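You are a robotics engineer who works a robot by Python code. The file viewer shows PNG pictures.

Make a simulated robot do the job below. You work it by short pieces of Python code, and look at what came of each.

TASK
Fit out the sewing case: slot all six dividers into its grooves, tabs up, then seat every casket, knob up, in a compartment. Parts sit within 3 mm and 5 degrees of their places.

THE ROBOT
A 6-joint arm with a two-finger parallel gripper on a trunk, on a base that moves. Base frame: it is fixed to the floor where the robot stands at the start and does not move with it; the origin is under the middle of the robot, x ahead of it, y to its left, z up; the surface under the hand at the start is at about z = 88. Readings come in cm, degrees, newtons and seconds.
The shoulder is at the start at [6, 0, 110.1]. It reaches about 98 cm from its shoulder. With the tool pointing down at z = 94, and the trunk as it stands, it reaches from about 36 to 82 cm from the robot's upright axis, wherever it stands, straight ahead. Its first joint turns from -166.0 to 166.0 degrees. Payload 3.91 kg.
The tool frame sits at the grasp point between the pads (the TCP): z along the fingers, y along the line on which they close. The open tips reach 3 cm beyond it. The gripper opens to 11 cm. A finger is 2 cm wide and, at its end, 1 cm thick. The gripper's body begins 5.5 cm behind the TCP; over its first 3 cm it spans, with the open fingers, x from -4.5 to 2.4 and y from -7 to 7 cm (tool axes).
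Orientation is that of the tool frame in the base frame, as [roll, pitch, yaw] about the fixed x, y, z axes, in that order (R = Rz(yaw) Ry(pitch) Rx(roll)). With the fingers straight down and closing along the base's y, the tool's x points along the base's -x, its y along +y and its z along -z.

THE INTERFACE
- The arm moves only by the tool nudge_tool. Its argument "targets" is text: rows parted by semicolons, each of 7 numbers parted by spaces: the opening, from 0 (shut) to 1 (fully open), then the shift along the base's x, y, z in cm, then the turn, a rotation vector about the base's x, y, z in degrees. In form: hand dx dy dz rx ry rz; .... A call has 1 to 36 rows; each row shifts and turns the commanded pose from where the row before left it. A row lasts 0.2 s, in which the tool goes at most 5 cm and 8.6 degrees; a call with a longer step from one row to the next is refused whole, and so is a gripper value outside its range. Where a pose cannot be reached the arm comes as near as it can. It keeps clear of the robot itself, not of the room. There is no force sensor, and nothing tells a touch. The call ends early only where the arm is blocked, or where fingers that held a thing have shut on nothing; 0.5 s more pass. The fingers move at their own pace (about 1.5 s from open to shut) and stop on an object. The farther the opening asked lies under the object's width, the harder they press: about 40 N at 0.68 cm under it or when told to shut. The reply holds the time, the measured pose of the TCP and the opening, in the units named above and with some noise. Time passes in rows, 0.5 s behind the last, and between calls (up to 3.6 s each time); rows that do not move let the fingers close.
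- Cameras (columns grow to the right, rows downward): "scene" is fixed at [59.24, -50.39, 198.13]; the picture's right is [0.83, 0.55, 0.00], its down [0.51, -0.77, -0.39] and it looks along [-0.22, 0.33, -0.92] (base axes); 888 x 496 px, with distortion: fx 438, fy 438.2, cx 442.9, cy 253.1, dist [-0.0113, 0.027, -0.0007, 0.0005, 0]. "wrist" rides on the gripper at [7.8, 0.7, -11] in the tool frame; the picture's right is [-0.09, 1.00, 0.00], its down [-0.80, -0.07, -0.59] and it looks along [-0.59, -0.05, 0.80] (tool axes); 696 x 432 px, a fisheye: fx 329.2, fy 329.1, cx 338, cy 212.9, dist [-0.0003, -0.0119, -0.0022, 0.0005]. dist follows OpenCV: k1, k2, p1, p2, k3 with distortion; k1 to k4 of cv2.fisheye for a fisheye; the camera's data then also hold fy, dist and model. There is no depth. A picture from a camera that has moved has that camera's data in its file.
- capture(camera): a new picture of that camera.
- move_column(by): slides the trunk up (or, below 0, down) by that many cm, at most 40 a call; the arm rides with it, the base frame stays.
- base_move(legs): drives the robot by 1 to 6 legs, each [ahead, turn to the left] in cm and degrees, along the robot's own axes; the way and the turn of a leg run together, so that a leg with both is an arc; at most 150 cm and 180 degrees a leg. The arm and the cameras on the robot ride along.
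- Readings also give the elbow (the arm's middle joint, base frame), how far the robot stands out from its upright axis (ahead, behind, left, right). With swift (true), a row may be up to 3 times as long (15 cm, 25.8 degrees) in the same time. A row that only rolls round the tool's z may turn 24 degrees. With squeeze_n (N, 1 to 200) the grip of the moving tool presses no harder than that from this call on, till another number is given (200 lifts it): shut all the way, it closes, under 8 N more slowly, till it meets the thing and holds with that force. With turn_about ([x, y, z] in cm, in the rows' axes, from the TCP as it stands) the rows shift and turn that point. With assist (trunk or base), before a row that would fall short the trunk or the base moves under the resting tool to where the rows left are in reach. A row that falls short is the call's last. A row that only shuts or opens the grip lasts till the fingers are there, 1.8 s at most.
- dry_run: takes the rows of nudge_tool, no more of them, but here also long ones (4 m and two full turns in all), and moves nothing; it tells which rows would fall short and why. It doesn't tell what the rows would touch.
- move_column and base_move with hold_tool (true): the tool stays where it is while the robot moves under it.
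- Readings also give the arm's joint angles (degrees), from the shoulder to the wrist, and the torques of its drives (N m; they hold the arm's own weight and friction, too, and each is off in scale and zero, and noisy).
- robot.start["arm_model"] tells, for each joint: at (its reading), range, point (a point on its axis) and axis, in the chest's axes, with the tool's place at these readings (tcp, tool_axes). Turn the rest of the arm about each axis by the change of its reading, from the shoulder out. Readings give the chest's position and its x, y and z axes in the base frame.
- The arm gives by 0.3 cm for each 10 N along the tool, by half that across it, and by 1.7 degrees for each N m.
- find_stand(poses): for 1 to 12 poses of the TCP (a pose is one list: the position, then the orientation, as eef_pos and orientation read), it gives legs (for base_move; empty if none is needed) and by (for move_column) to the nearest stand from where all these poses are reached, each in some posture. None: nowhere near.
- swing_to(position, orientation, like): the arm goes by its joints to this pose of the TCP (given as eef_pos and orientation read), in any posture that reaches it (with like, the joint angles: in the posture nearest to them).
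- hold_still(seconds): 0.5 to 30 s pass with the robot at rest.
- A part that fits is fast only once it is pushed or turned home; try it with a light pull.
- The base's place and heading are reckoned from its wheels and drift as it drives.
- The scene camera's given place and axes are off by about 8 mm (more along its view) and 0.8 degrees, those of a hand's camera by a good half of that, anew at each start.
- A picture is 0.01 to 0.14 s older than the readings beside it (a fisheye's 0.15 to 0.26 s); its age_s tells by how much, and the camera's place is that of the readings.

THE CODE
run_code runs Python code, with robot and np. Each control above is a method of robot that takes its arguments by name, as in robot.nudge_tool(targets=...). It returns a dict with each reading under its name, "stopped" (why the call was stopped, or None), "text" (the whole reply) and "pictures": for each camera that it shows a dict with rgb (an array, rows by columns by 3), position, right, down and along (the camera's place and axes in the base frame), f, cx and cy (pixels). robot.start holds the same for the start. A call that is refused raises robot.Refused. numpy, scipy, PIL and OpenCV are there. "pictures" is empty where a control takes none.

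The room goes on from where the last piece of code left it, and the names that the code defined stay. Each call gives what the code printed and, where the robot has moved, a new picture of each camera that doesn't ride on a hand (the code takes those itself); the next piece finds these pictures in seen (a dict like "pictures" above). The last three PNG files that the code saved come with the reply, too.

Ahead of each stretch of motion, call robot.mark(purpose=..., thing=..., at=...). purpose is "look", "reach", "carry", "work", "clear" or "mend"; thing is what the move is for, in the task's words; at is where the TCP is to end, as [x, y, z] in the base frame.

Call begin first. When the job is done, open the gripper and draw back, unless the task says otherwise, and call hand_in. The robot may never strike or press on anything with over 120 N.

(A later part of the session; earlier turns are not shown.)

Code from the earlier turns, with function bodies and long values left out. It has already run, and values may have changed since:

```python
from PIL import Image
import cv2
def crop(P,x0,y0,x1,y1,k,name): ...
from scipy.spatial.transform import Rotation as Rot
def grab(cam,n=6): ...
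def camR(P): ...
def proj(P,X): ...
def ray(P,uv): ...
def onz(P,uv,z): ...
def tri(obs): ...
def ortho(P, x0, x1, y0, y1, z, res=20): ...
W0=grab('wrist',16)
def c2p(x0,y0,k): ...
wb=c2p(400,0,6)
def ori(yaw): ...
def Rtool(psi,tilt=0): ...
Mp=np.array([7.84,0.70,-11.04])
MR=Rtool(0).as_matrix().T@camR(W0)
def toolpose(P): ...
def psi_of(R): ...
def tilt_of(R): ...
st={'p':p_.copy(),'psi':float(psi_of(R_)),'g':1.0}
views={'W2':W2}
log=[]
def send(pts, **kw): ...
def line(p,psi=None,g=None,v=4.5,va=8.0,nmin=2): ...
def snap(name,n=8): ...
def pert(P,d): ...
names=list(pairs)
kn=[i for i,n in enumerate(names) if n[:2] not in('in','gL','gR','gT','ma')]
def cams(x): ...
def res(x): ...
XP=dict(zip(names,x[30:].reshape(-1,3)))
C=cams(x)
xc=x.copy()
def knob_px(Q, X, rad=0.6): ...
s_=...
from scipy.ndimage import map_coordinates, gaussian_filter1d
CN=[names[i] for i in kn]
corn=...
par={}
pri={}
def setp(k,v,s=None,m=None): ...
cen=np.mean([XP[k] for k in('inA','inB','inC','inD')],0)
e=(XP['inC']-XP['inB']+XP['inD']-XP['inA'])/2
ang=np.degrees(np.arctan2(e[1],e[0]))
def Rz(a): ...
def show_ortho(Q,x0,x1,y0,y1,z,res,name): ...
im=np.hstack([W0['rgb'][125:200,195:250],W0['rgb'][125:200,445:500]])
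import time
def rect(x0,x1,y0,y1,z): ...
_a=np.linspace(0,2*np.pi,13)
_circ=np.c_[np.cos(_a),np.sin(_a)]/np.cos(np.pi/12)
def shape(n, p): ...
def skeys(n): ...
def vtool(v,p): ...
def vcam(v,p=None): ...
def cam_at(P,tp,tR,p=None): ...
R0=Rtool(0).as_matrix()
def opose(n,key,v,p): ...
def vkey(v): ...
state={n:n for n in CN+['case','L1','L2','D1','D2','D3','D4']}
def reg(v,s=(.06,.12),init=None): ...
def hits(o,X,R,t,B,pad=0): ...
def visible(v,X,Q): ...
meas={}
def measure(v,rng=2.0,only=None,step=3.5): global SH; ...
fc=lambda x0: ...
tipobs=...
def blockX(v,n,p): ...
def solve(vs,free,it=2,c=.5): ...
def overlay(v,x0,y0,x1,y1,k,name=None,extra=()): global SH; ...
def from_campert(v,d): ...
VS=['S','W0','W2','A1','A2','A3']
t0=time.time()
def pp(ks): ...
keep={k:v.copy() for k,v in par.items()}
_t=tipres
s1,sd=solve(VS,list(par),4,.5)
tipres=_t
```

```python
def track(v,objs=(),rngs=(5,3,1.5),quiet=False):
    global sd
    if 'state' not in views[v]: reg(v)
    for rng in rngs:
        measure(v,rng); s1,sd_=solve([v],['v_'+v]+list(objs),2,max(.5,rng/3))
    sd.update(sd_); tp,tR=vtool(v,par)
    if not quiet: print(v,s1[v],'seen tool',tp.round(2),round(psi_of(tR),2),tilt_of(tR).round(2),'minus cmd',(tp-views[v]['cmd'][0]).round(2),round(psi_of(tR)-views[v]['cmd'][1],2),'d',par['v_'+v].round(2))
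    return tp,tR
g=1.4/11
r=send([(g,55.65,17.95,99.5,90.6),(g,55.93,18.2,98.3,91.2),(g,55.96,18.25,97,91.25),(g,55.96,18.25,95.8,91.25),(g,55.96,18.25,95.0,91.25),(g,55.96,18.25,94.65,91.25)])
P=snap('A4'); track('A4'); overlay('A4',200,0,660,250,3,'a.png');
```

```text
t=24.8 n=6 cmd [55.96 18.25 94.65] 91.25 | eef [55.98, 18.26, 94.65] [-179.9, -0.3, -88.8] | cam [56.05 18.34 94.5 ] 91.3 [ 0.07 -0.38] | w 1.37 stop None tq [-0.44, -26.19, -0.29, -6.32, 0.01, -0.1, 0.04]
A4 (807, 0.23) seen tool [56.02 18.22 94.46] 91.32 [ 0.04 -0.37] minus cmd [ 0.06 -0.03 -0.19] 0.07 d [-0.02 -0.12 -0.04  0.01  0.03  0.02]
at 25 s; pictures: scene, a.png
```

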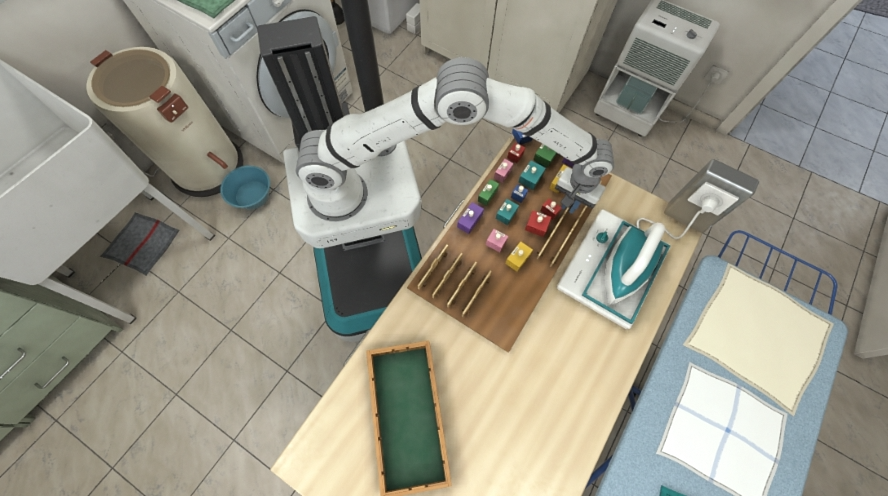

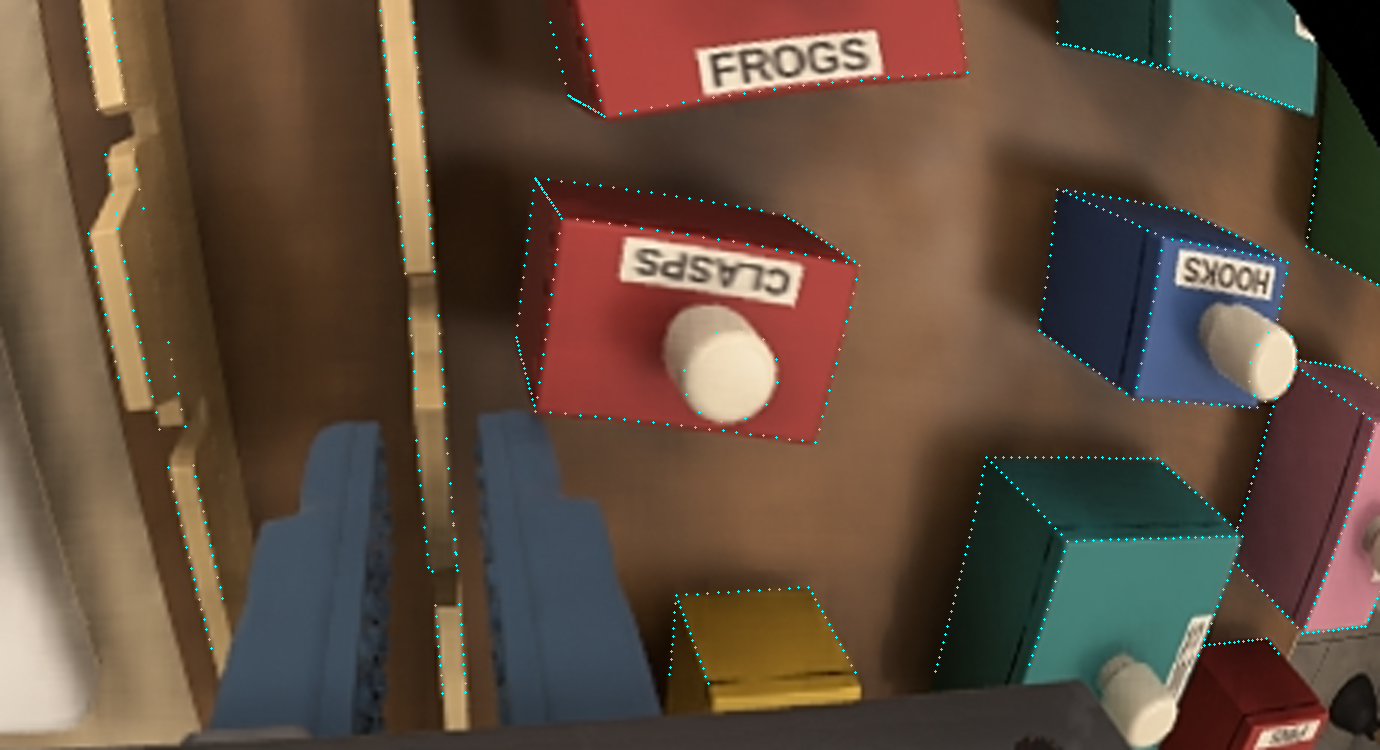

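```python
def grip(g,**kw): return send([(g,*st['p'],st['psi'])],**kw)
def to_hand(n,v,key):
    R,t=opose(n,views[v]['state'][n],v,par); tp,tR=vtool(v,par); F=tR@R0.T; Rl=F.T@R; tl=F.T@(t-tp)
    a=np.degrees(np.arctan2(Rl[1,0],Rl[0,0])); rv=np.degrees(Rot.from_matrix(Rl@Rz(a).T).as_rotvec())
    setp(key,[*tl,a,rv[0],rv[1]],[.15,.15,.15,2,1.5,1.5]); state[n]=key
r=grip(0)
P=snap('A5'); setp('L1_b',par['L1'],[.3,.3,2]); state['L1']='L1_b'; track('A5',['L1_b']); pp(['L1_b'])
to_hand('L1','A5','L1@h'); print(par['L1@h'].round(2))
def path(way,g=None,v=4.6,va=8.2,acc=1.6,v0=None,v1=0.5,blend=3.0):
    # smooth rows through the waypoints (x,y,z,psi), corners rounded
    g=st['g'] if g is None else g; Wp=np.array([(*st['p'],st['psi'])]+[tuple(w) for w in way],float); pts=[Wp[0]]
    for i in range(1,len(Wp)-1):
        a,b,c=Wp[i-1:i+2]; la=np.linalg.norm((b-a)[:3]); lc=np.linalg.norm((c-b)[:3])
        p0=b+(a-b)*min(blend/la,.45); p1=b+(c-b)*min(blend/lc,.45)
        pts+=[(1-t)**2*p0+2*t*(1-t)*b+t*t*p1 for t in np.linspace(0,1,12)]
    pts=np.array(pts+[Wp[-1]]); d=np.diff(pts,axis=0); s=np.r_[0,np.cumsum(np.maximum(np.linalg.norm(d[:,:3],axis=1),np.abs(d[:,3])*v/va)+1e-9)]
    v0=acc if v0 is None else v0
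    for n in range(1,200):
        i=np.arange(n); w=np.minimum(np.minimum(v0+acc*i,v1+acc*(n-1-i)),v)
        if w.sum()>=s[-1]: break
    q=np.cumsum(w)/w.sum()*s[-1]
    return [(g,*[np.interp(t,s,pts[:,k]) for k in range(4)]) for t in q]
robot.mark(purpose='carry',thing='long divider',at=[51.3,-52.9,95.4])
r=send(path([(55.96,18.25,104,91.25),(49,-24,106,5)],v0=.8,blend=2.5))
P=snap('B1'); track('B1',['L1@h']); pp(['L1@h']); overlay('B1',0,0,696,260,2,'a.png');
```

```text
t=25.5 n=1 cmd [55.96 18.25 94.65] 91.25 | eef [55.98, 18.28, 94.62] [-179.9, -0.3, -88.8] | cam [56.04 18.36 94.47] 91.3 [ 0.07 -0.39] | w 0.32 stop None tq [-0.06, -26.4, -0.42, -6.46, 0.0, 0.0, 0.0]
A5 (787, 0.23) seen tool [56.   18.25 94.41] 91.31 [ 0.07 -0.34] minus cmd [ 0.04  0.   -0.24] 0.06 d [-0.05 -0.11 -0.06  0.05 -0.01  0.01]
L1_b [56.05 16.29 91.22] [0.01 0.01 0.08]
[-1.95 -0.01 -2.83 -0.09  0.07 -0.34]
t=29.2 n=16 cmd [ 49. -24. 106.] 5.0 | eef [49.06, -24.09, 105.99] [-180.0, -0.1, -174.8] | cam [ 48.92 -24.08 105.88] 5.23 [-0.18 -0.08] | w 0.3 stop None tq [-0.42, -17.82, -0.39, -6.16, -0.08, -0.06, 0.04]
B1 (969, 0.14) seen tool [ 49.06 -24.   105.93] 5.29 [-0.09 -0.22] minus cmd [ 0.07 -0.   -0.07] 0.29 d [ 0.15  0.07  0.06 -0.14 -0.09  0.07]
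L1@h [-1.94 -0.04 -2.84 -0.54  0.04 -0.74] [0.03 0.01 0.08 0.14 1.5  0.72]
at 29 s; pictures: scene, a.png
```

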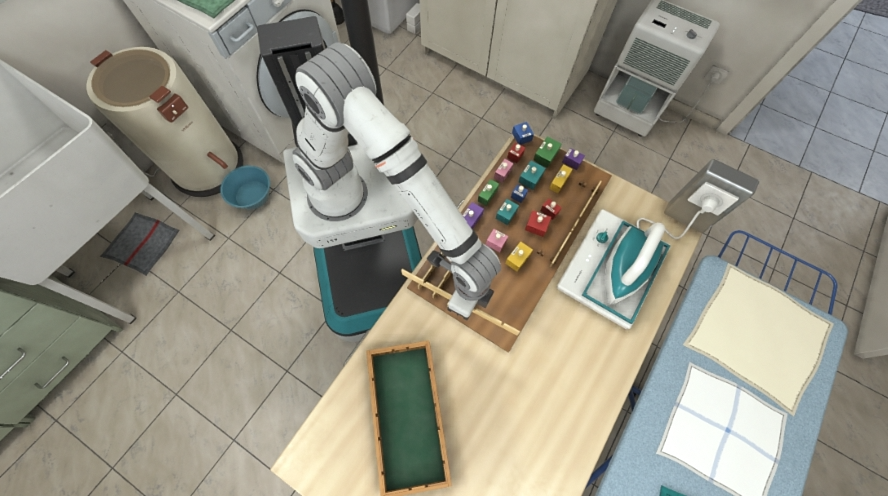

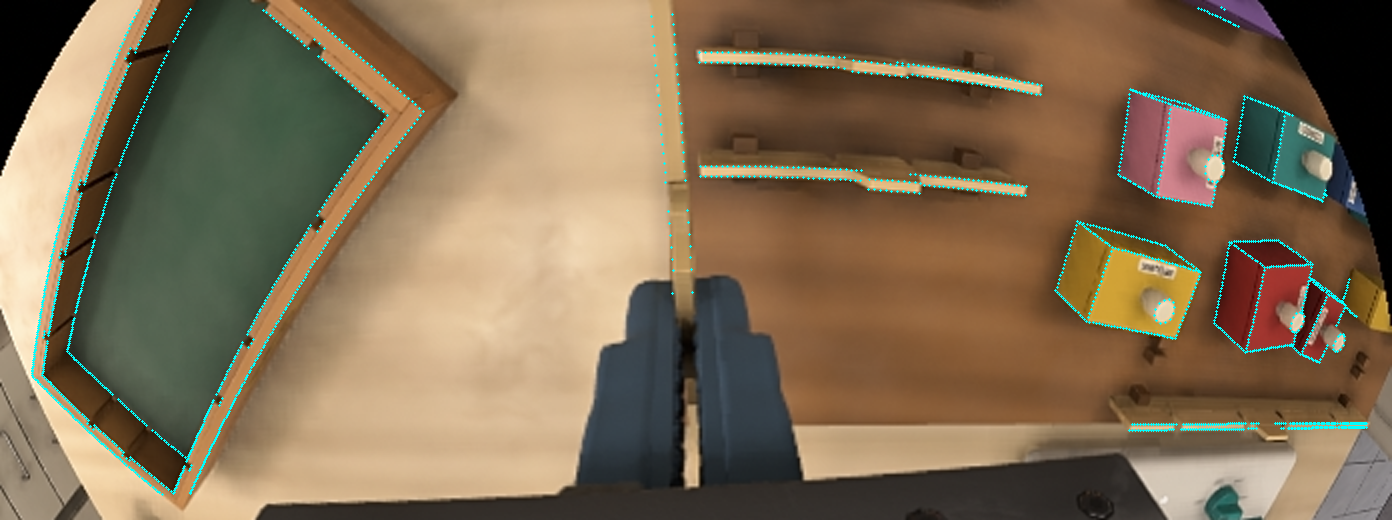

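```python
views['SB1']=grab('scene',12)
crop(views['B1'],90,0,240,130,9,'a.png'); crop(views['B1'],0,110,150,260,8,'b.png')
```

```text
at 29 s; pictures: a.png, b.png
```

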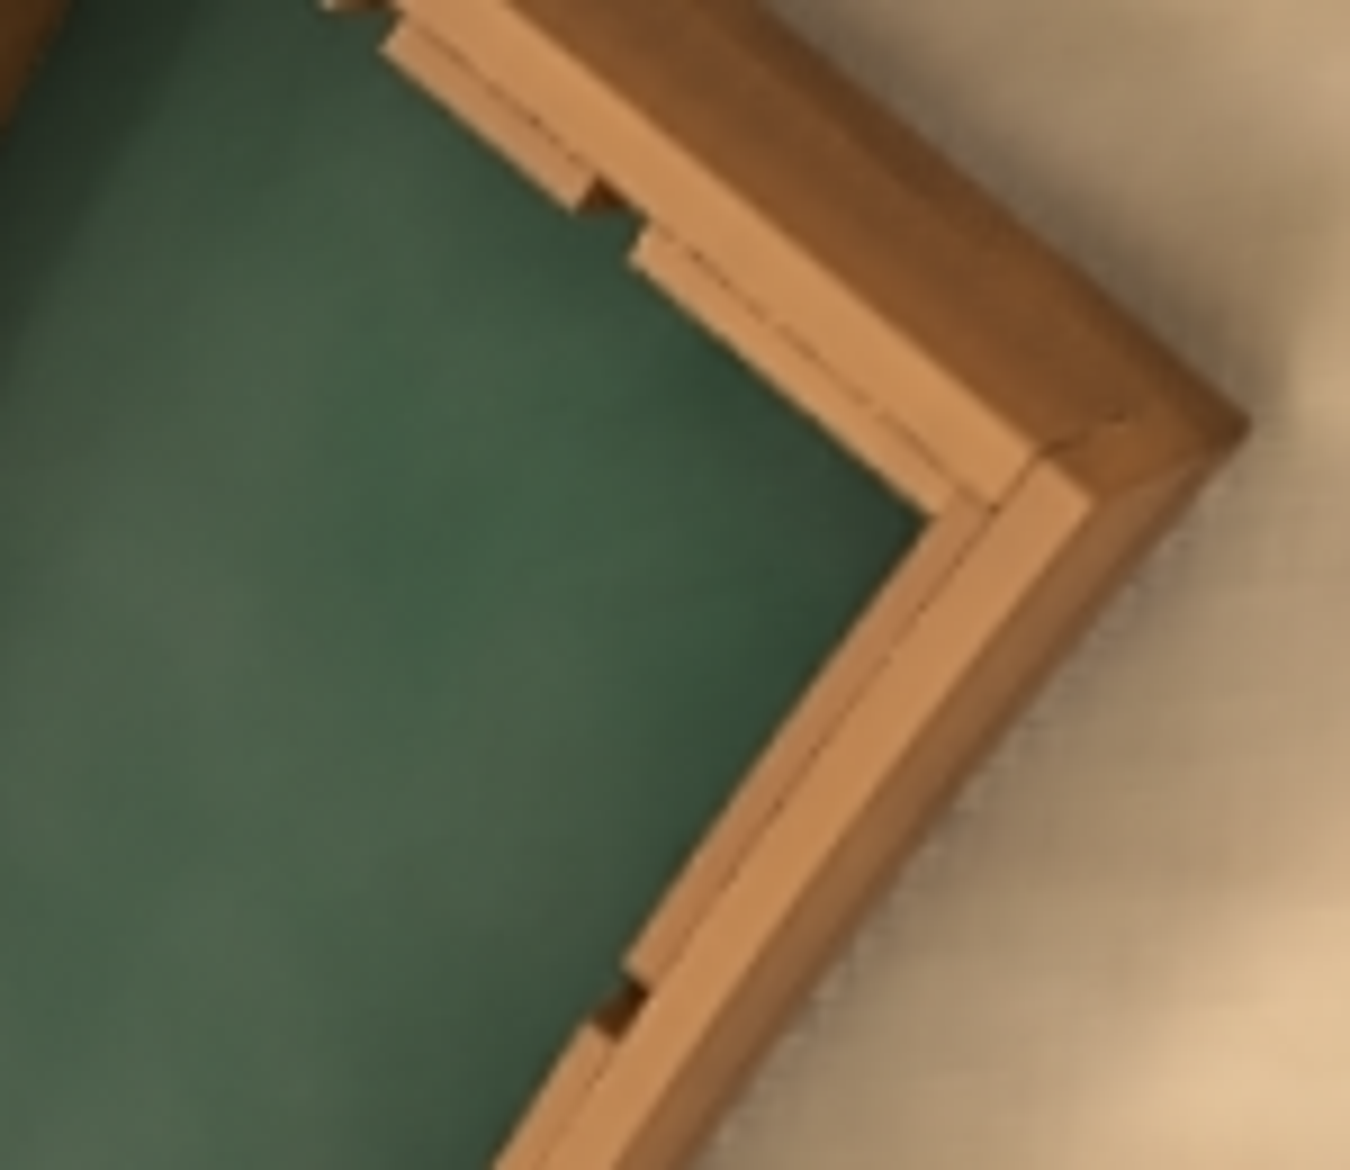

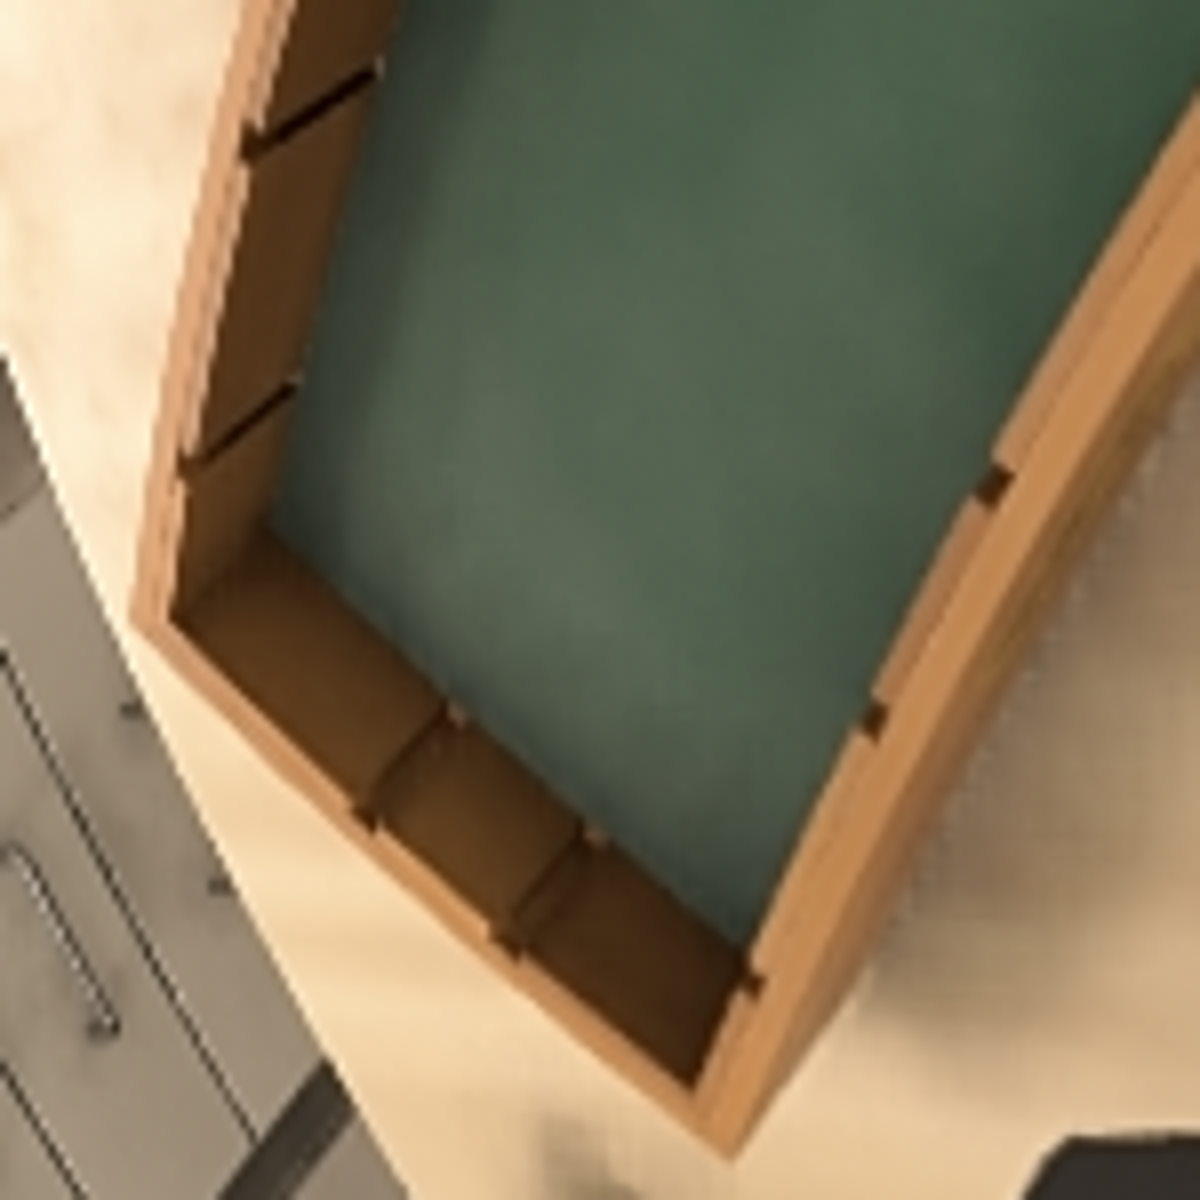

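```python
r=send(path([(49.5,-43,104,-33)]))
P=snap('B2'); views['SB2']=grab('scene',12); track('B2',rngs=(7,4,2))
VS=['S','W0','W2','A1','A2','A3','A4','A5','B1','B2']
def ba(VS,rngs=(3,2,1.5),free=None):
    global sd
    for rng in rngs:
        for v in VS: measure(v,rng if v[0] not in 'SW' else 1.2)
        s1,sd=solve(VS,free or list(par),2,.5 if rng<3 else 1.0)
    print(s1)
ba(VS,(4,3,2,1.5)); pp(['cz','case','case_s','gu','gv','dv','dl','ds','L1','L1@h','L2','mount','tip']+['v_'+v for v in VS])
overlay('B2',0,0,696,260,2,'a.png');
```

```text
t=31.2 n=8 cmd [ 49.5 -43.  104. ] -33.0 | eef [49.33, -43.18, 103.95] [-179.9, -0.1, 147.2] | cam [ 49.32 -43.19 103.9 ] -32.84 [-0.12  0.21] | w 0.3 stop None tq [-0.16, -20.93, -0.37, -6.53, -0.04, -0.08, -0.04]
B2 (298, 0.17) seen tool [ 49.49 -43.07 103.87] -32.83 [0.04 0.23] minus cmd [-0.01 -0.07 -0.13] 0.17 d [ 0.16  0.12 -0.02  0.02 -0.16  0.01]
{'S': (887, 0.15), 'W0': (1292, 0.12), 'W2': (1270, 0.12), 'A1': (929, 0.13), 'A2': (877, 0.15), 'A3': (830, 0.17), 'A4': (806, 0.18), 'A5': (789, 0.18), 'B1': (968, 0.12), 'B2': (306, 0.16)}
cz [88.77 92.11 93.76  0.62] [0.1  0.09 0.09 0.  ]
case [ 50.69 -50.74 -46.5 ] [0.07 0.06 0.07]
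case_s [14.82  6.54  1.08 92.56 89.59  0.73  0.41] [0.02 0.01 0.01 0.1  0.1  0.02 0.01]
gu [-8.99 -1.01  3.98 11.01] [0.02 0.02 0.02 0.03]
gv [-1.25  2.24] [0.05 0.03]
dv [ 0.41 91.54  1.29  2.01  0.71] [0.   0.09 0.01 0.01 0.01]
dl [15.11  1.78] [0.05 0.02]
ds [6.92 0.5 ] [0.02 0.02]
L1 [56.03 16.34 91.13] [0.03 0.05 0.07]
L1@h [-1.94 -0.01 -2.84 -0.39  0.07  0.56] [0.04 0.01 0.1  0.11 1.49 1.13]
L2 [ 60.02  16.42 -88.86] [0.03 0.05 0.07]
mount [-0.2   0.57  0.74 -0.03 -0.15 -0.27] [0.02 0.05 0.07 0.05 0.06 0.07]
tip [0.93 2.94] [0.02 0.08]
v_S [-0.29 -0.11 -0.56 -0.39  0.43 -0.91] [0.26 0.21 0.16 0.1  0.13 0.08]
v_W0 [-0.02  0.   -0.02 -0.13 -0.06 -0.15] [0.05 0.04 0.04 0.06 0.07 0.05]
v_W2 [ 0.04  0.01 -0.2  -0.3  -0.16  0.02] [0.05 0.04 0.04 0.06 0.07 0.05]
v_A1 [-0.13  0.03  0.01 -0.13  0.19 -0.26] [0.03 0.03 0.03 0.06 0.07 0.05]
v_A2 [ 0.02  0.03 -0.02 -0.   -0.01  0.17] [0.03 0.03 0.03 0.06 0.06 0.05]
v_A3 [0.04 0.02 0.11 0.09 0.03 0.11] [0.03 0.03 0.03 0.06 0.06 0.05]
v_A4 [ 0.01 -0.08 -0.05 -0.03  0.04 -0.03] [0.03 0.03 0.03 0.06 0.05 0.05]
v_A5 [-0.02 -0.06 -0.07  0.    0.01 -0.05] [0.03 0.03 0.03 0.06 0.06 0.05]
v_B1 [ 0.04  0.01  0.06 -0.09 -0.03  0.07] [0.04 0.03 0.03 0.06 0.06 0.05]
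v_B2 [ 0.02  0.03 -0.04 -0.03 -0.09  0.  ] [0.05 0.05 0.04 0.09 0.09 0.06]
at 31 s; pictures: scene, a.png
```

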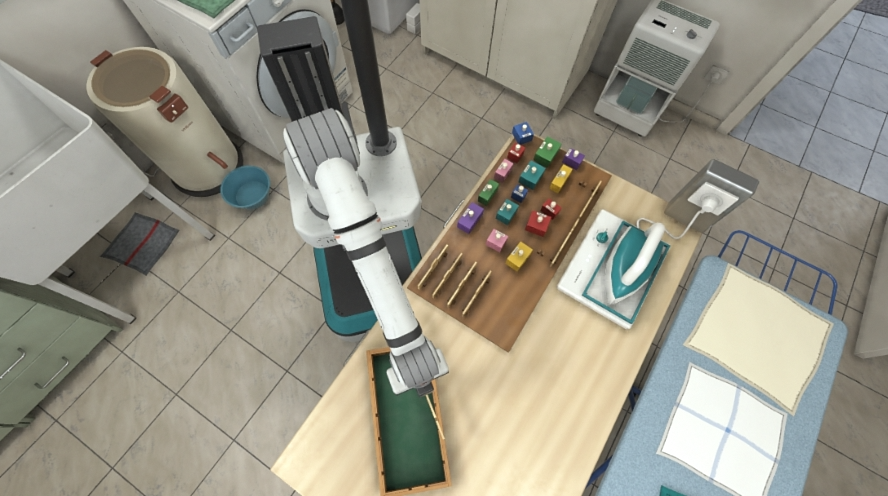

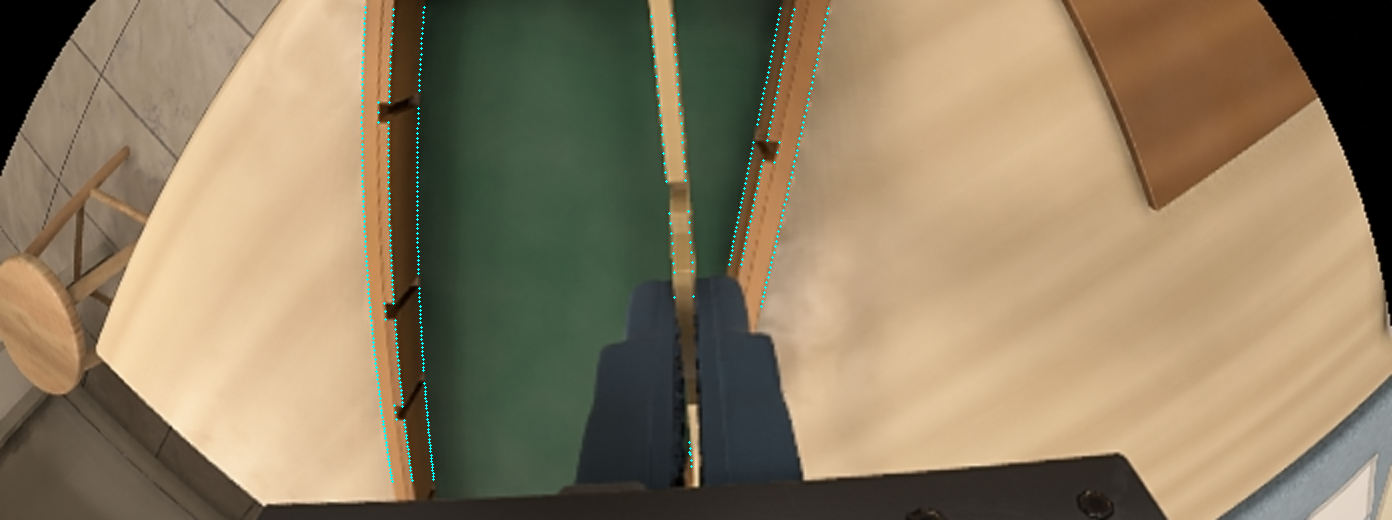

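```python
_shape0=shape
def shape(n,p):
    E,B=_shape0(n,p)
    if n=='case':
        L,Wd,t,zr,zf,gw,gd=p['case_s']; H=zr-zf
        X=[((a+e*gw/2,s*Wd,0),(a+e*gw/2,s*Wd,-H)) for a in p['gu'] for e in(-1,1) for s in(-1,1)]+[((s*L,a+e*gw/2,0),(s*L,a+e*gw/2,-H)) for a in p['gv'] for e in(-1,1) for s in(-1,1)]
        E=np.vstack([E,np.array(X)])
    return E,B
def vtool(v,p):
    v=views[v].get('tool',v); P=views[v]; d=p['v_'+v]; return P['tp']+d[:3],Rot.from_rotvec(np.radians(d[3:])).as_matrix()@P['tR']
def reg_scene(v,tool):
    P=views[v]; P['tool']=tool; P['state']=dict(views[tool]['state']); T=views[tool]; tp,tR=T['tp'],T['tR']; el=np.array(T['reading']['elbow'])
    L=lambda *a: tp+tR@np.array(a,float); w_=T['reading']['width']/2+1
    caps=[(np.array([1.8,-15.5,110]),el,8),(el,L(0,0,-20.5),6),(L(0,0,-20.5),L(0,0,-20.4),7),(L(0,0,-20.5),L(0,0,-10),5),(L(0,-5.5,-8),L(0,5.5,-8),3.8),(L(-3.5,0,-8),L(-3.5,0,-10),3.2),(L(0,0,-14),L(8,0.7,-12),3),(L(0,0,-6),L(0,0,1.5),w_+.8)]
    def mask(X):
        o=vcam(v)['position']; D=X-o; D/=np.linalg.norm(D,axis=1)[:,None]; ok=np.ones(len(X),bool)
        for a,b,r_ in caps:
            for t in np.linspace(0,1,15): ok&=np.linalg.norm(np.cross(D,a+(b-a)*t-o),axis=1)>r_
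        return ok
    P['mask']=mask
def solve(vs,free,it=2,c=.5):
    idx={}; k=0
    for f in free: idx[f]=np.arange(k,k+len(par[f])); k+=len(par[f])
    eps=1e-4
    def bump(f,i):
        p=dict(par); p[f]=par[f].copy(); p[f][i]+=eps; return p
    for _ in range(it):
        H=np.zeros((k,k)); g=np.zeros(k); stats={}
        for f in free:
            m,s=pri[f]; H[idx[f],idx[f]]+=1/s**2; g[idx[f]]+=(par[f]-m)/s**2
        if 'mount' in idx:
            r0=tipres(par); fs=[f for f in('mount','tip') if f in idx]; I=np.concatenate([idx[f] for f in fs])
            J=np.array([(tipres(bump(f,i))-r0)/eps for f in fs for i in range(len(par[f]))]).T; H[np.ix_(I,I)]+=J.T@J; g[I]+=J.T@r0
        for v in vs:
            wr=views[v]['model']=='fisheye'
            Q=vcam(v); ck=[f for f in([vkey(v),'mount'] if wr else ['v_S']) if f in idx]
            Qb={(f,i):vcam(v,bump(f,i)) for f in ck for i in range(6)}; allr=[]
            for n,(ei,ts,uv,nr,wt) in meas[v].items():
                key=views[v]['state'][n]; X=blockX(v,n,par); rf=lambda Q_,X_:((proj(Q_,X_)-uv)*nr).sum(1)
                r0=rf(Q,X); allr+=list(r0)
                ok_=[f for f in [key]+skeys(n)+([views[v]['state']['case'],'case_s'] if '@c' in key else [])+(['v_'+views[v]['tool']] if '@h' in key and not wr else []) if f in idx]
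                J=[(rf(Qb[f,i],X)-r0)/eps*(0 if wr and '@h' in key and f!='mount' else 1) for f in ck for i in range(6)]+[(rf(Q,blockX(v,n,bump(f,i)))-r0)/eps for f in ok_ for i in range(len(par[f]))]
                if not J: continue
                J=np.array(J).T; I=np.concatenate([idx[f] for f in ck+ok_]); w_=wt/(1+(r0/c)**2)**(1.5)/.5**2
                H[np.ix_(I,I)]+=J.T@(J*w_[:,None]); g[I]+=J.T@(w_*r0)
            stats[v]=(len(allr),round(float(np.median(np.abs(allr))),2) if allr else 0)
        d=-np.linalg.solve(H,g)
        for f in free: par[f]=par[f]+d[idx[f]]
    sd=np.sqrt(np.diag(np.linalg.inv(H))); return stats,{f:sd[idx[f]] for f in free}
reg_scene('SB1','B1'); reg_scene('SB2','B2'); VS+=['SB1','SB2']
ba(VS,(3,2,1.5,1.5)); pp(['case','case_s','dv','dl','L1@h','mount','v_S'])
def in_case(n,v):
    R,t=opose(n,views[v]['state'][n],v,par); Rc,tc=opose('case',views[v]['state']['case'],v,par); return Rc.T@R,Rc.T@(t-tc)
def goal(n,u,v_,a):
    # TCP x,y,psi that puts the held part's centre at (u,v) of the case, turned by a
    c=par[state['case']]; q=par[state[n]]; psi=c[2]+a-q[3]
    return np.array([c[0],c[1],0])+Rz(c[2])@[u,v_,0]-Rz(psi)@[q[0],q[1],0],psi
gp,gpsi=goal('L1',0,-1.25,0); print(gp,gpsi)
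r=send(path([(gp[0]+.1,gp[1]+.1,99.0,gpsi-.15)],v1=.3))
P=snap('B3'); views['SB3']=grab('scene',12); track('B3'); reg_scene('SB3','B3'); VS+=['B3','SB3']
ba(VS,(2,1.5,1.5)); pp(['case','case_s','dv','dl','L1@h','mount','v_S','v_B3'])
def ends(n,v):
    R,t=in_case(n,v); L=par['dl' if n[0]=='L' else 'ds'][0]; H=par['dv'][1]-par['cz'][0]
    print(n,'bottom ends in case:',(R@[-L,0,-H]+t).round(2),(R@[L,0,-H]+t).round(2),'top centre',t.round(2))
ends('L1','B3')
overlay('B3',130,0,590,250,3,'a.png'); overlay('SB3',350,335,470,496,8,'b.png'); overlay('SB1',390,250,530,345,9,'c.png');
```

```text
{'S': (875, 0.14), 'W0': (1306, 0.12), 'W2': (1289, 0.12), 'A1': (928, 0.13), 'A2': (877, 0.14), 'A3': (831, 0.17), 'A4': (805, 0.19), 'A5': (785, 0.18), 'B1': (1025, 0.12), 'B2': (343, 0.17), 'SB1': (726, 0.14), 'SB2': (754, 0.15)}
case [ 50.68 -50.75 -46.49] [0.06 0.06 0.07]
case_s [14.82  6.54  1.08 92.55 89.59  0.49  0.41] [0.02 0.01 0.   0.1  0.1  0.02 0.01]
dv [ 0.41 91.54  1.29  2.02  0.72] [0.   0.09 0.01 0.01 0.01]
dl [15.11  1.77] [0.05 0.02]
L1@h [-1.95  0.   -2.83 -0.16  0.2  -0.67] [0.04 0.01 0.09 0.1  1.49 0.41]
mount [-0.2   0.56  0.74 -0.05 -0.15 -0.28] [0.02 0.05 0.07 0.05 0.06 0.07]
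v_S [-0.44 -0.08 -0.53 -0.38  0.5  -0.93] [0.17 0.15 0.15 0.07 0.08 0.07]
[ 51.11873866 -53.0174848    0.        ] -46.33066797129887
t=32.9 n=6 cmd [ 51.22 -52.92  99.  ] -46.48 | eef [51.22, -52.99, 98.88] [179.9, 0.1, 133.5] | cam [ 51.17 -53.05  98.94] -46.34 [0.08 0.16] | w 0.3 stop None tq [-0.46, -24.54, -0.36, -6.88, 0.0, -0.05, 0.03]
B3 (395, 0.16) seen tool [ 51.24 -52.95  98.75] -46.24 [0.03 0.19] minus cmd [ 0.02 -0.03 -0.25] 0.24 d [ 0.07  0.1  -0.19  0.03  0.06  0.1 ]
{'S': (877, 0.14), 'W0': (1301, 0.12), 'W2': (1291, 0.12), 'A1': (928, 0.12), 'A2': (877, 0.14), 'A3': (834, 0.17), 'A4': (806, 0.19), 'A5': (784, 0.19), 'B1': (1025, 0.12), 'B2': (343, 0.15), 'SB1': (724, 0.13), 'SB2': (751, 0.15), 'B3': (398, 0.14), 'SB3': (742, 0.14)}
case [ 50.64 -50.79 -46.53] [0.05 0.05 0.05]
case_s [14.83  6.55  1.08 92.6  89.62  0.48  0.41] [0.02 0.01 0.   0.09 0.1  0.01 0.01]
dv [ 0.41 91.55  1.28  2.02  0.71] [0.   0.09 0.01 0.01 0.01]
dl [15.12  1.78] [0.05 0.02]
L1@h [-1.96  0.   -2.82 -0.19  0.2  -0.65] [0.04 0.01 0.09 0.08 1.49 0.37]
mount [-0.19  0.56  0.73 -0.04 -0.18 -0.28] [0.02 0.05 0.07 0.05 0.06 0.06]
v_S [-0.44 -0.17 -0.62 -0.42  0.49 -0.89] [0.15 0.13 0.13 0.06 0.07 0.05]
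v_B3 [ 0.03  0.06 -0.14  0.01  0.05  0.07] [0.04 0.04 0.03 0.08 0.08 0.05]
L1 bottom ends in case: [-15.07  -1.12   0.45] [15.17 -1.07  0.74] top centre [ 0.02 -1.11  3.38]
at 33 s; pictures: scene, a.png, b.png, c.png
```

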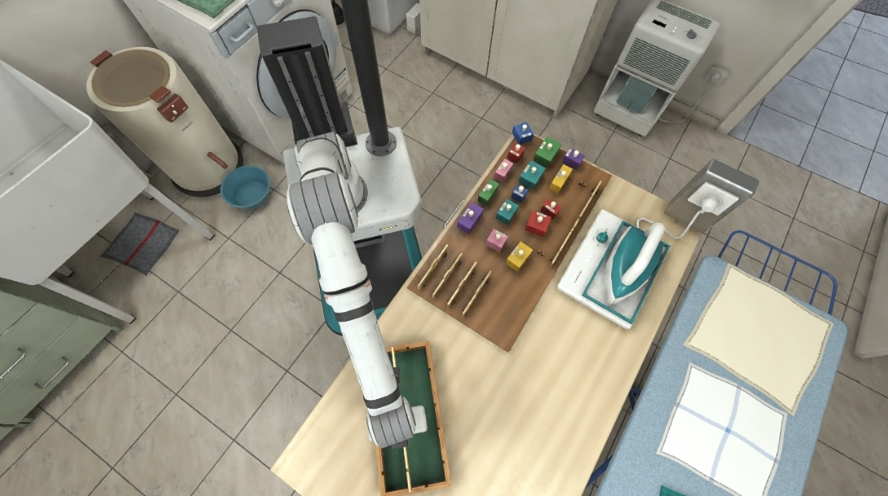

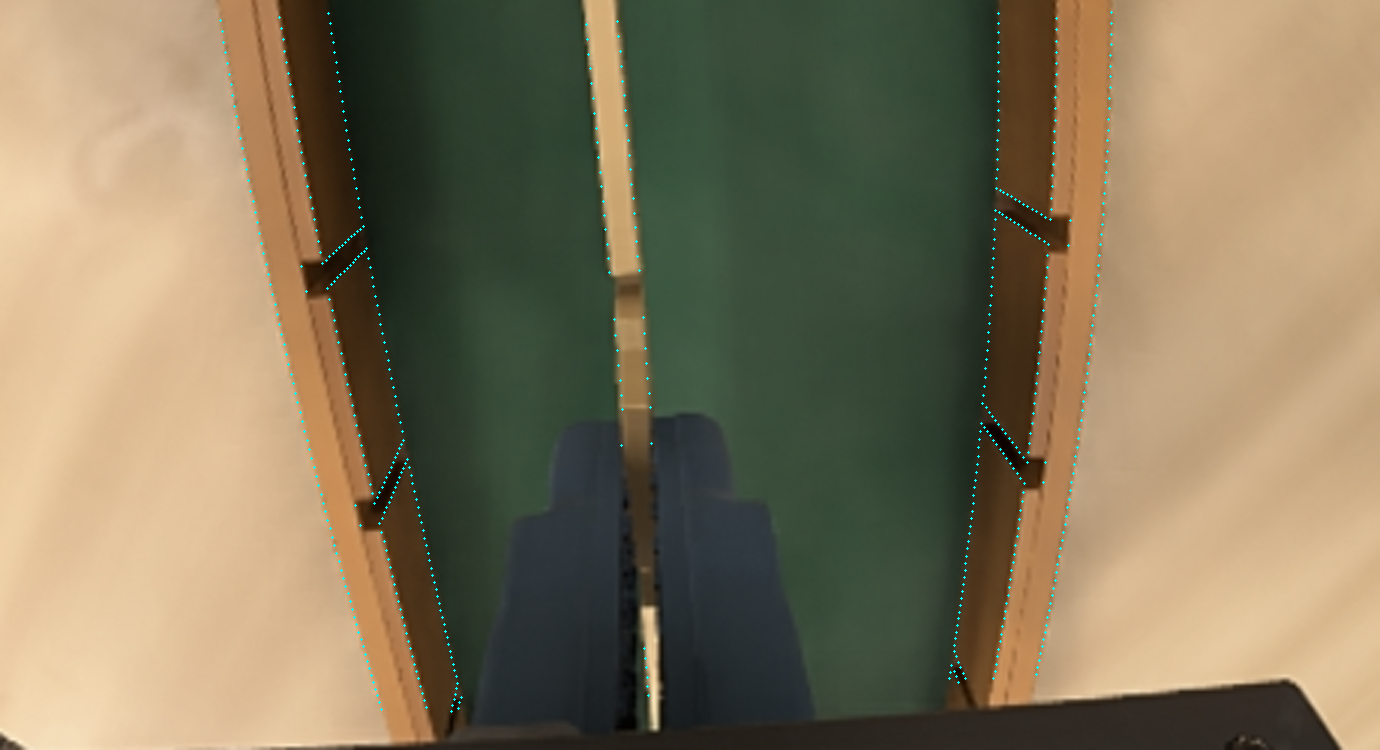

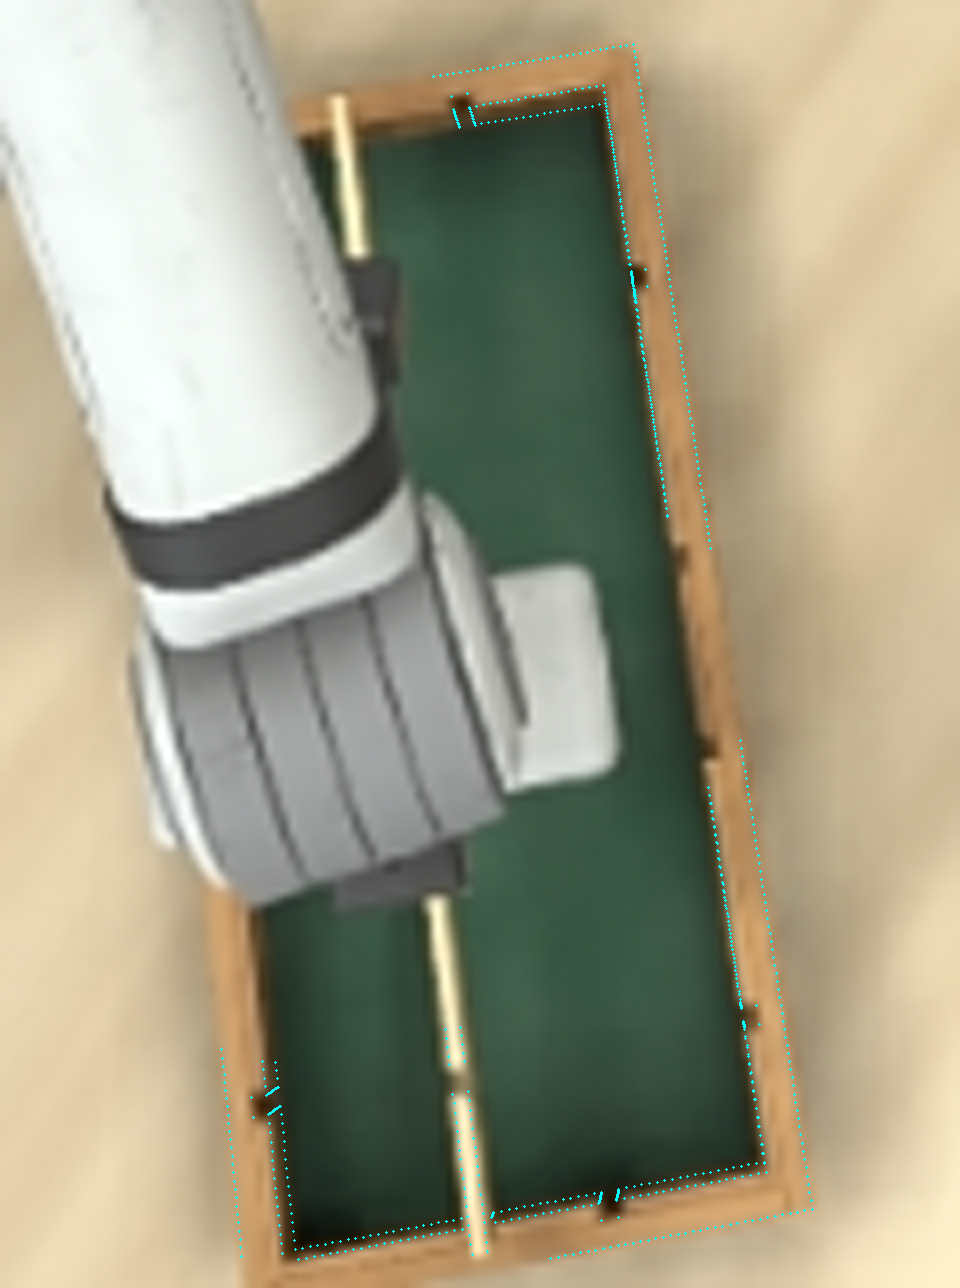

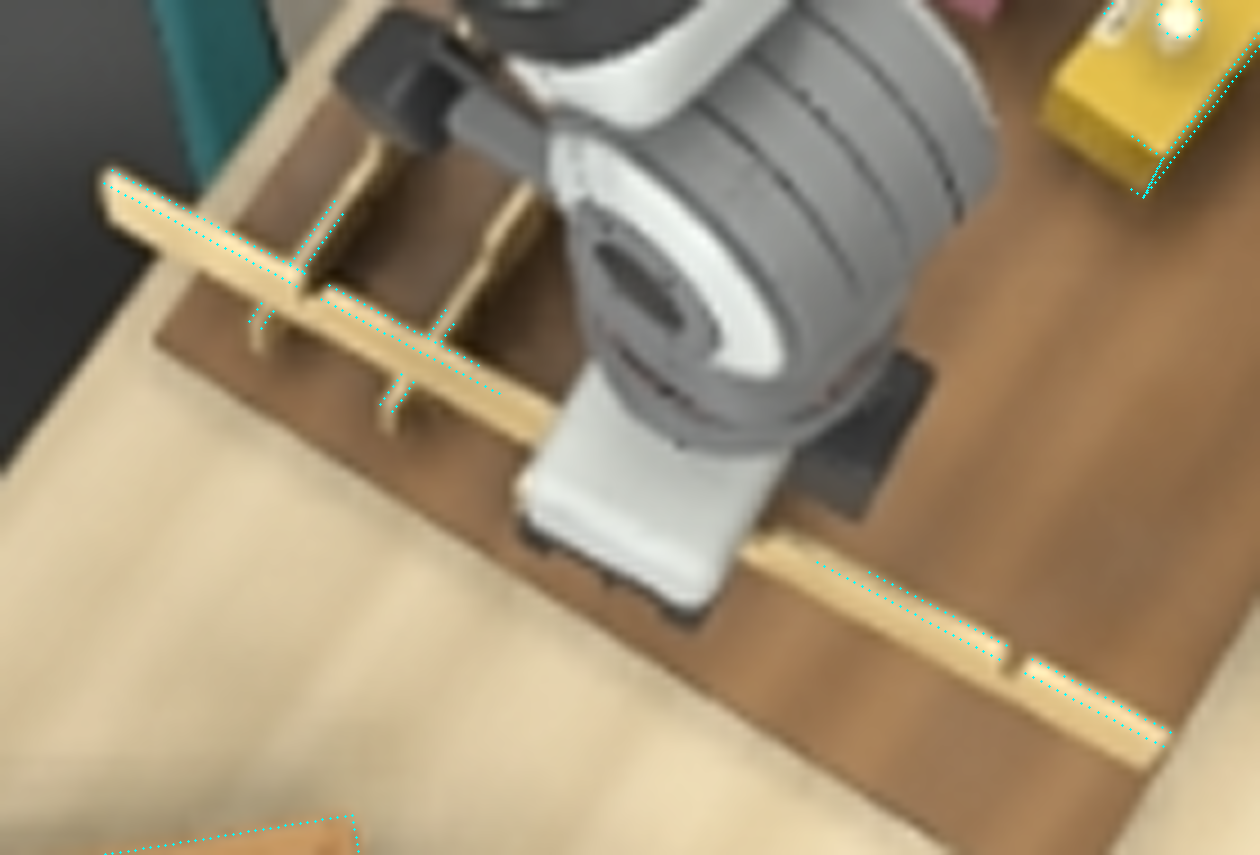

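```python
def cortho(v,u0,u1,v0,v1,z,res=40,f=False):
    Q=vcam(v); Rc,tc=opose('case',views[v]['state']['case'],v,par)
    us=u0+(np.arange(int(round((u1-u0)*res)))+.5)/res; vs=v1-(np.arange(int(round((v1-v0)*res)))+.5)/res
    V,U=np.meshgrid(vs,us,indexing='ij'); uv=proj(Q,np.stack([U,V,np.full_like(U,z)],-1)@Rc.T+tc).astype(np.float32)
    im=cv2.remap(views[v]['rgbf' if f else 'rgb'],uv[...,0],uv[...,1],cv2.INTER_CUBIC)
    return (im,us,vs) if f else im
def ridge(v,axis,c,a0,a1,z,sign=1,hw=.8):
    im,us,vs=cortho(v,a0,a1,c-hw,c+hw,z,50,True) if axis=='v' else cortho(v,c-hw,c+hw,a0,a1,z,50,True)
    pr=sign*im[...,0].mean(1 if axis=='v' else 0); xs=vs if axis=='v' else us
    base=max(pr[:8].mean(),pr[-8:].mean()); w=np.clip(pr-(base+.4*(pr.max()-base)),0,None)
    return round(float((w*xs).sum()/w.sum()),3),round(float((pr>(base+pr.max())/2).sum()/50),2)
print('divider near/far',ridge('SB3','v',-1.2,-13.6,-11,3.25),ridge('SB3','v',-1.2,12,13.8,3.5))
for vv in('S','B1'): print(vv,'grooves',[ridge(vv,'v',c,*a,0,-1) for c in(-1.25,2.25) for a in((-15.15,-14.95),(14.95,15.15))])
print('side grooves',[ridge('S','u',c,*a,0,-1) for c in(-9,-1,4,11) for a in((-6.9,-6.7),(6.7,6.9))])
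print('B3 side grooves',[ridge('B3','u',c,*a,0,-1) for c in(-1,4) for a in((-6.9,-6.65),(6.65,6.9))])
print('slot4',ridge('SB3','u',11,-1.2,-1,3.5,-1),'slot2',ridge('B3','u',-1,-1.2,-1,3.37,-1,.6))
for u,z in((-15.1,3.25),(15.1,3.52)):
    im,us,vs=cortho('SB3',u-.6,u+.6,-1.2,-1,z,50,True); d=np.abs(np.gradient(im[...,2].mean(0))); print('end',us[gaussian_filter1d(d,4).argmax()].round(2))
im=np.hstack([views['B3']['rgb'][60:120,215:270],views['B3']['rgb'][45:105,450:505]]); crop(im,0,0,110,60,12,'a.png')
crop(views['A4'],215,10,295,170,8,'b.png')
```

```text
divider near/far (-1.153, 0.5) (-1.087, 0.56)
S grooves [(-1.264, 0.58), (-1.232, 0.64), (2.194, 0.68), (2.339, 0.58)]
B1 grooves [(-1.677, 0.1), (-1.217, 0.62), (2.267, 0.72), (2.294, 0.68)]
side grooves [(-8.996, 0.64), (-9.079, 0.68), (-0.99, 0.7), (-1.04, 0.74), (4.007, 0.7), (4.105, 0.54), (10.977, 0.62), (11.036, 0.62)]
B3 side grooves [(-0.993, 0.66), (-0.988, 0.7), (4.003, 0.72), (3.979, 0.72)]
slot4 (11.139, 0.6) slot2 (-1.062, 0.4)
end -15.13
end 15.21
at 33 s; pictures: a.png, b.png
```

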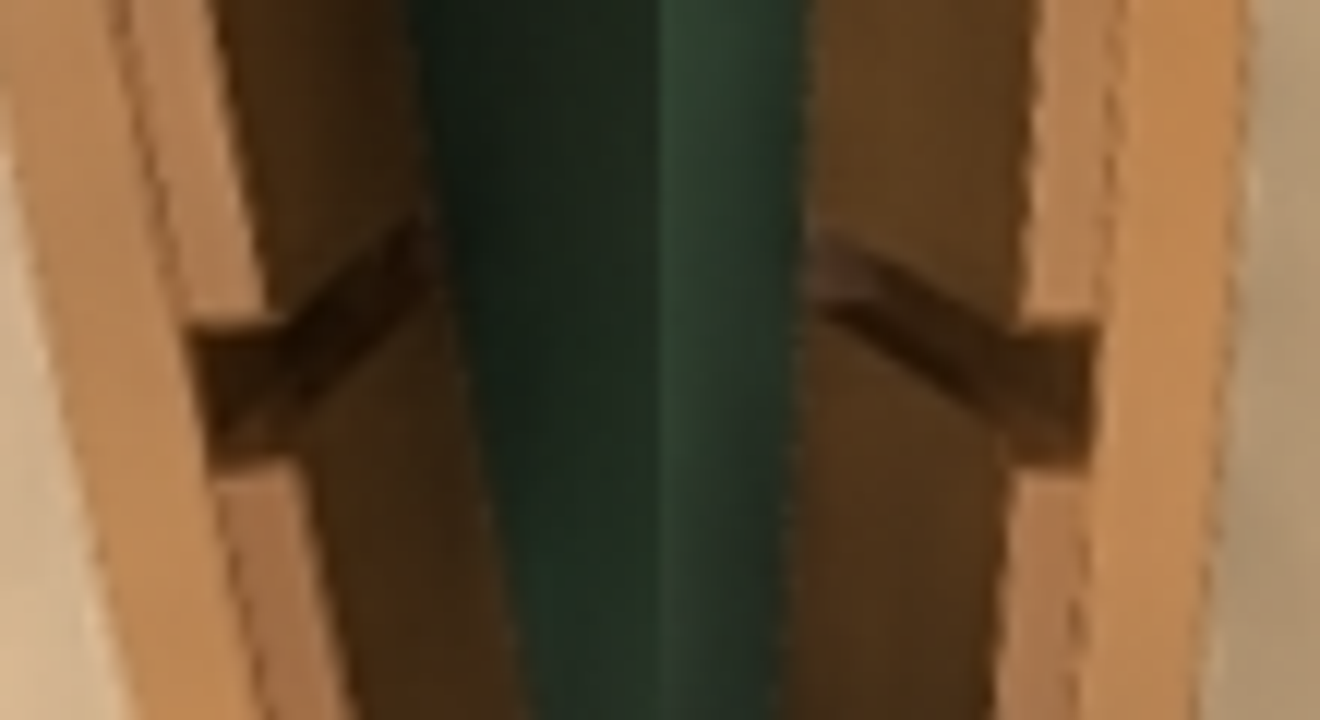

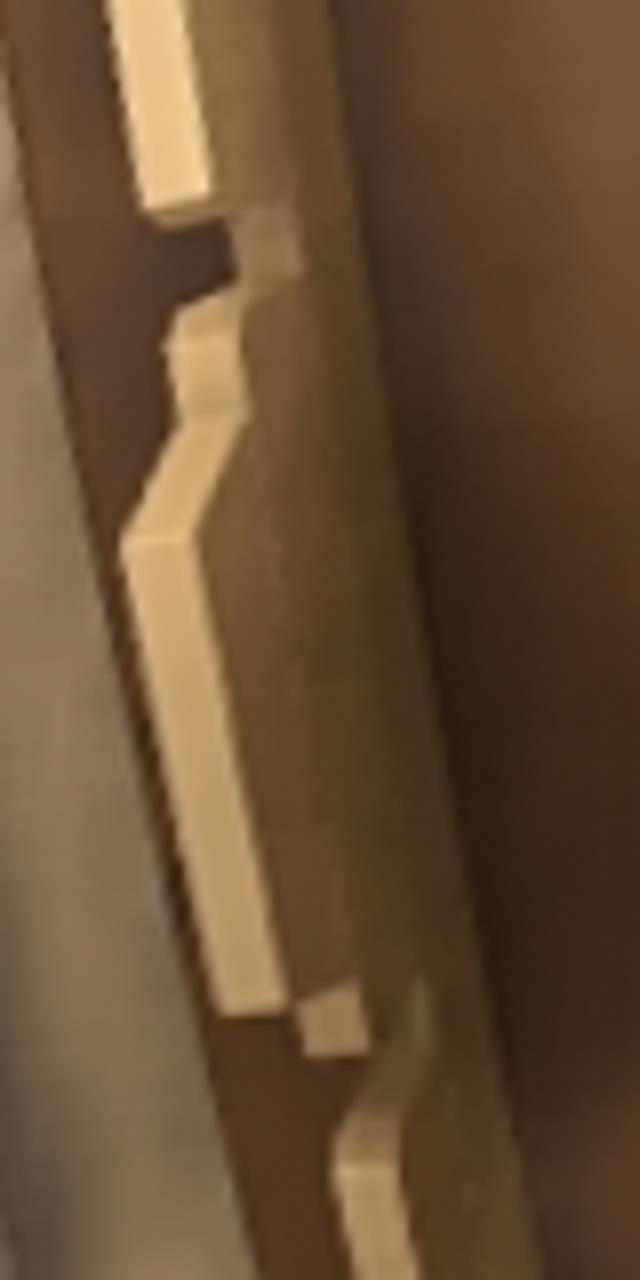

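```python
def shape(n,p):
    E,B=_shape0(n,p)
    if n=='case':
        L,Wd,t,zr,zf,gw,gd=p['case_s']; H=zr-zf; gw=.47
        X=[((a+e*gw/2,s*Wd,-.7),(a+e*gw/2,s*Wd,-H)) for a in p['gu'] for e in(-1,1) for s in(-1,1)]+[((s*L,a+e*gw/2,-.7),(s*L,a+e*gw/2,-H)) for a in p['gv'] for e in(-1,1) for s in(-1,1)]
        E=np.vstack([E,np.array(X)])
    elif n[0]=='L' :
        q=dict(p); q['dv']=p['dv'].copy(); q['dv'][3]=2.6; E,B=_shape0(n,q)
    return E,B
par['case_s'][5]=.72; par['dl'][1]=1.5; par['dv'][3]=2.15
def cshift(du,dv,dz,da=0): return (*(st['p']+Rz(par[state['case']][2])@[du,dv,dz]),st['psi']+da)
r=send([(0,*cshift(-.03,-.135,-.2,-.11)),(0,*cshift(-.03,-.135,-.3,-.11))])
def both(n):
    snap(n); views['S'+n]=grab('scene',12); track(n); reg_scene('S'+n,n)
both('B4'); VS+=['B4','SB4']
ba(VS,(2,1.5,1.5)); pp(['case','case_s','dv','dl','ds','L1@h','v_B4']); ends('L1','B3'); ends('L1','B4')
print('divider near/far',ridge('SB4','v',-1.2,-13.6,-11,2.95),ridge('SB4','v',-1.2,12,13.8,3.2))
```

```text
t=33.8 n=2 cmd [ 51.1  -52.99  98.7 ] -46.59 | eef [51.13, -53.15, 98.54] [179.9, 0.0, 133.5] | cam [ 51.15 -53.17  98.44] -46.29 [0.02 0.16] | w 0.3 stop None tq [-0.51, -25.87, -0.31, -6.6, 0.05, -0.07, 0.03]
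B4 (383, 0.14) seen tool [ 51.13 -53.12  98.5 ] -46.29 [0.06 0.07] minus cmd [ 0.03 -0.13 -0.2 ] 0.3 d [-0.01  0.05  0.06 -0.09 -0.04 -0.  ]
{'S': (880, 0.14), 'W0': (1302, 0.12), 'W2': (1290, 0.12), 'A1': (927, 0.12), 'A2': (881, 0.14), 'A3': (839, 0.18), 'A4': (810, 0.2), 'A5': (787, 0.18), 'B1': (1001, 0.12), 'B2': (325, 0.16), 'SB1': (731, 0.13), 'SB2': (755, 0.15), 'B3': (385, 0.15), 'SB3': (747, 0.15), 'B4': (381, 0.14), 'SB4': (752, 0.14)}
case [ 50.65 -50.81 -46.52] [0.04 0.04 0.05]
case_s [14.84  6.55  1.08 92.56 89.56  0.73  0.41] [0.02 0.01 0.   0.09 0.09 0.01 0.01]
dv [ 0.41 91.52  1.3   2.03  0.71] [0.   0.09 0.01 0.03 0.01]
dl [15.14  1.51] [0.05 0.02]
ds [6.93 0.5 ] [0.02 0.02]
L1@h [-1.97  0.   -2.78 -0.13  0.4  -0.47] [0.03 0.01 0.09 0.07 0.25 0.34]
v_B4 [ 0.    0.03  0.04 -0.1  -0.02  0.01] [0.04 0.03 0.03 0.08 0.08 0.05]
L1 bottom ends in case: [-15.12  -1.11   0.58] [15.15 -1.05  0.77] top centre [-0.   -1.11  3.44]
L1 bottom ends in case: [-15.06  -1.25   0.26] [15.21 -1.19  0.5 ] top centre [ 0.06 -1.24  3.15]
divider near/far (-1.254, 0.52) (-1.17, 0.56)
at 34 s; pictures: scene
```

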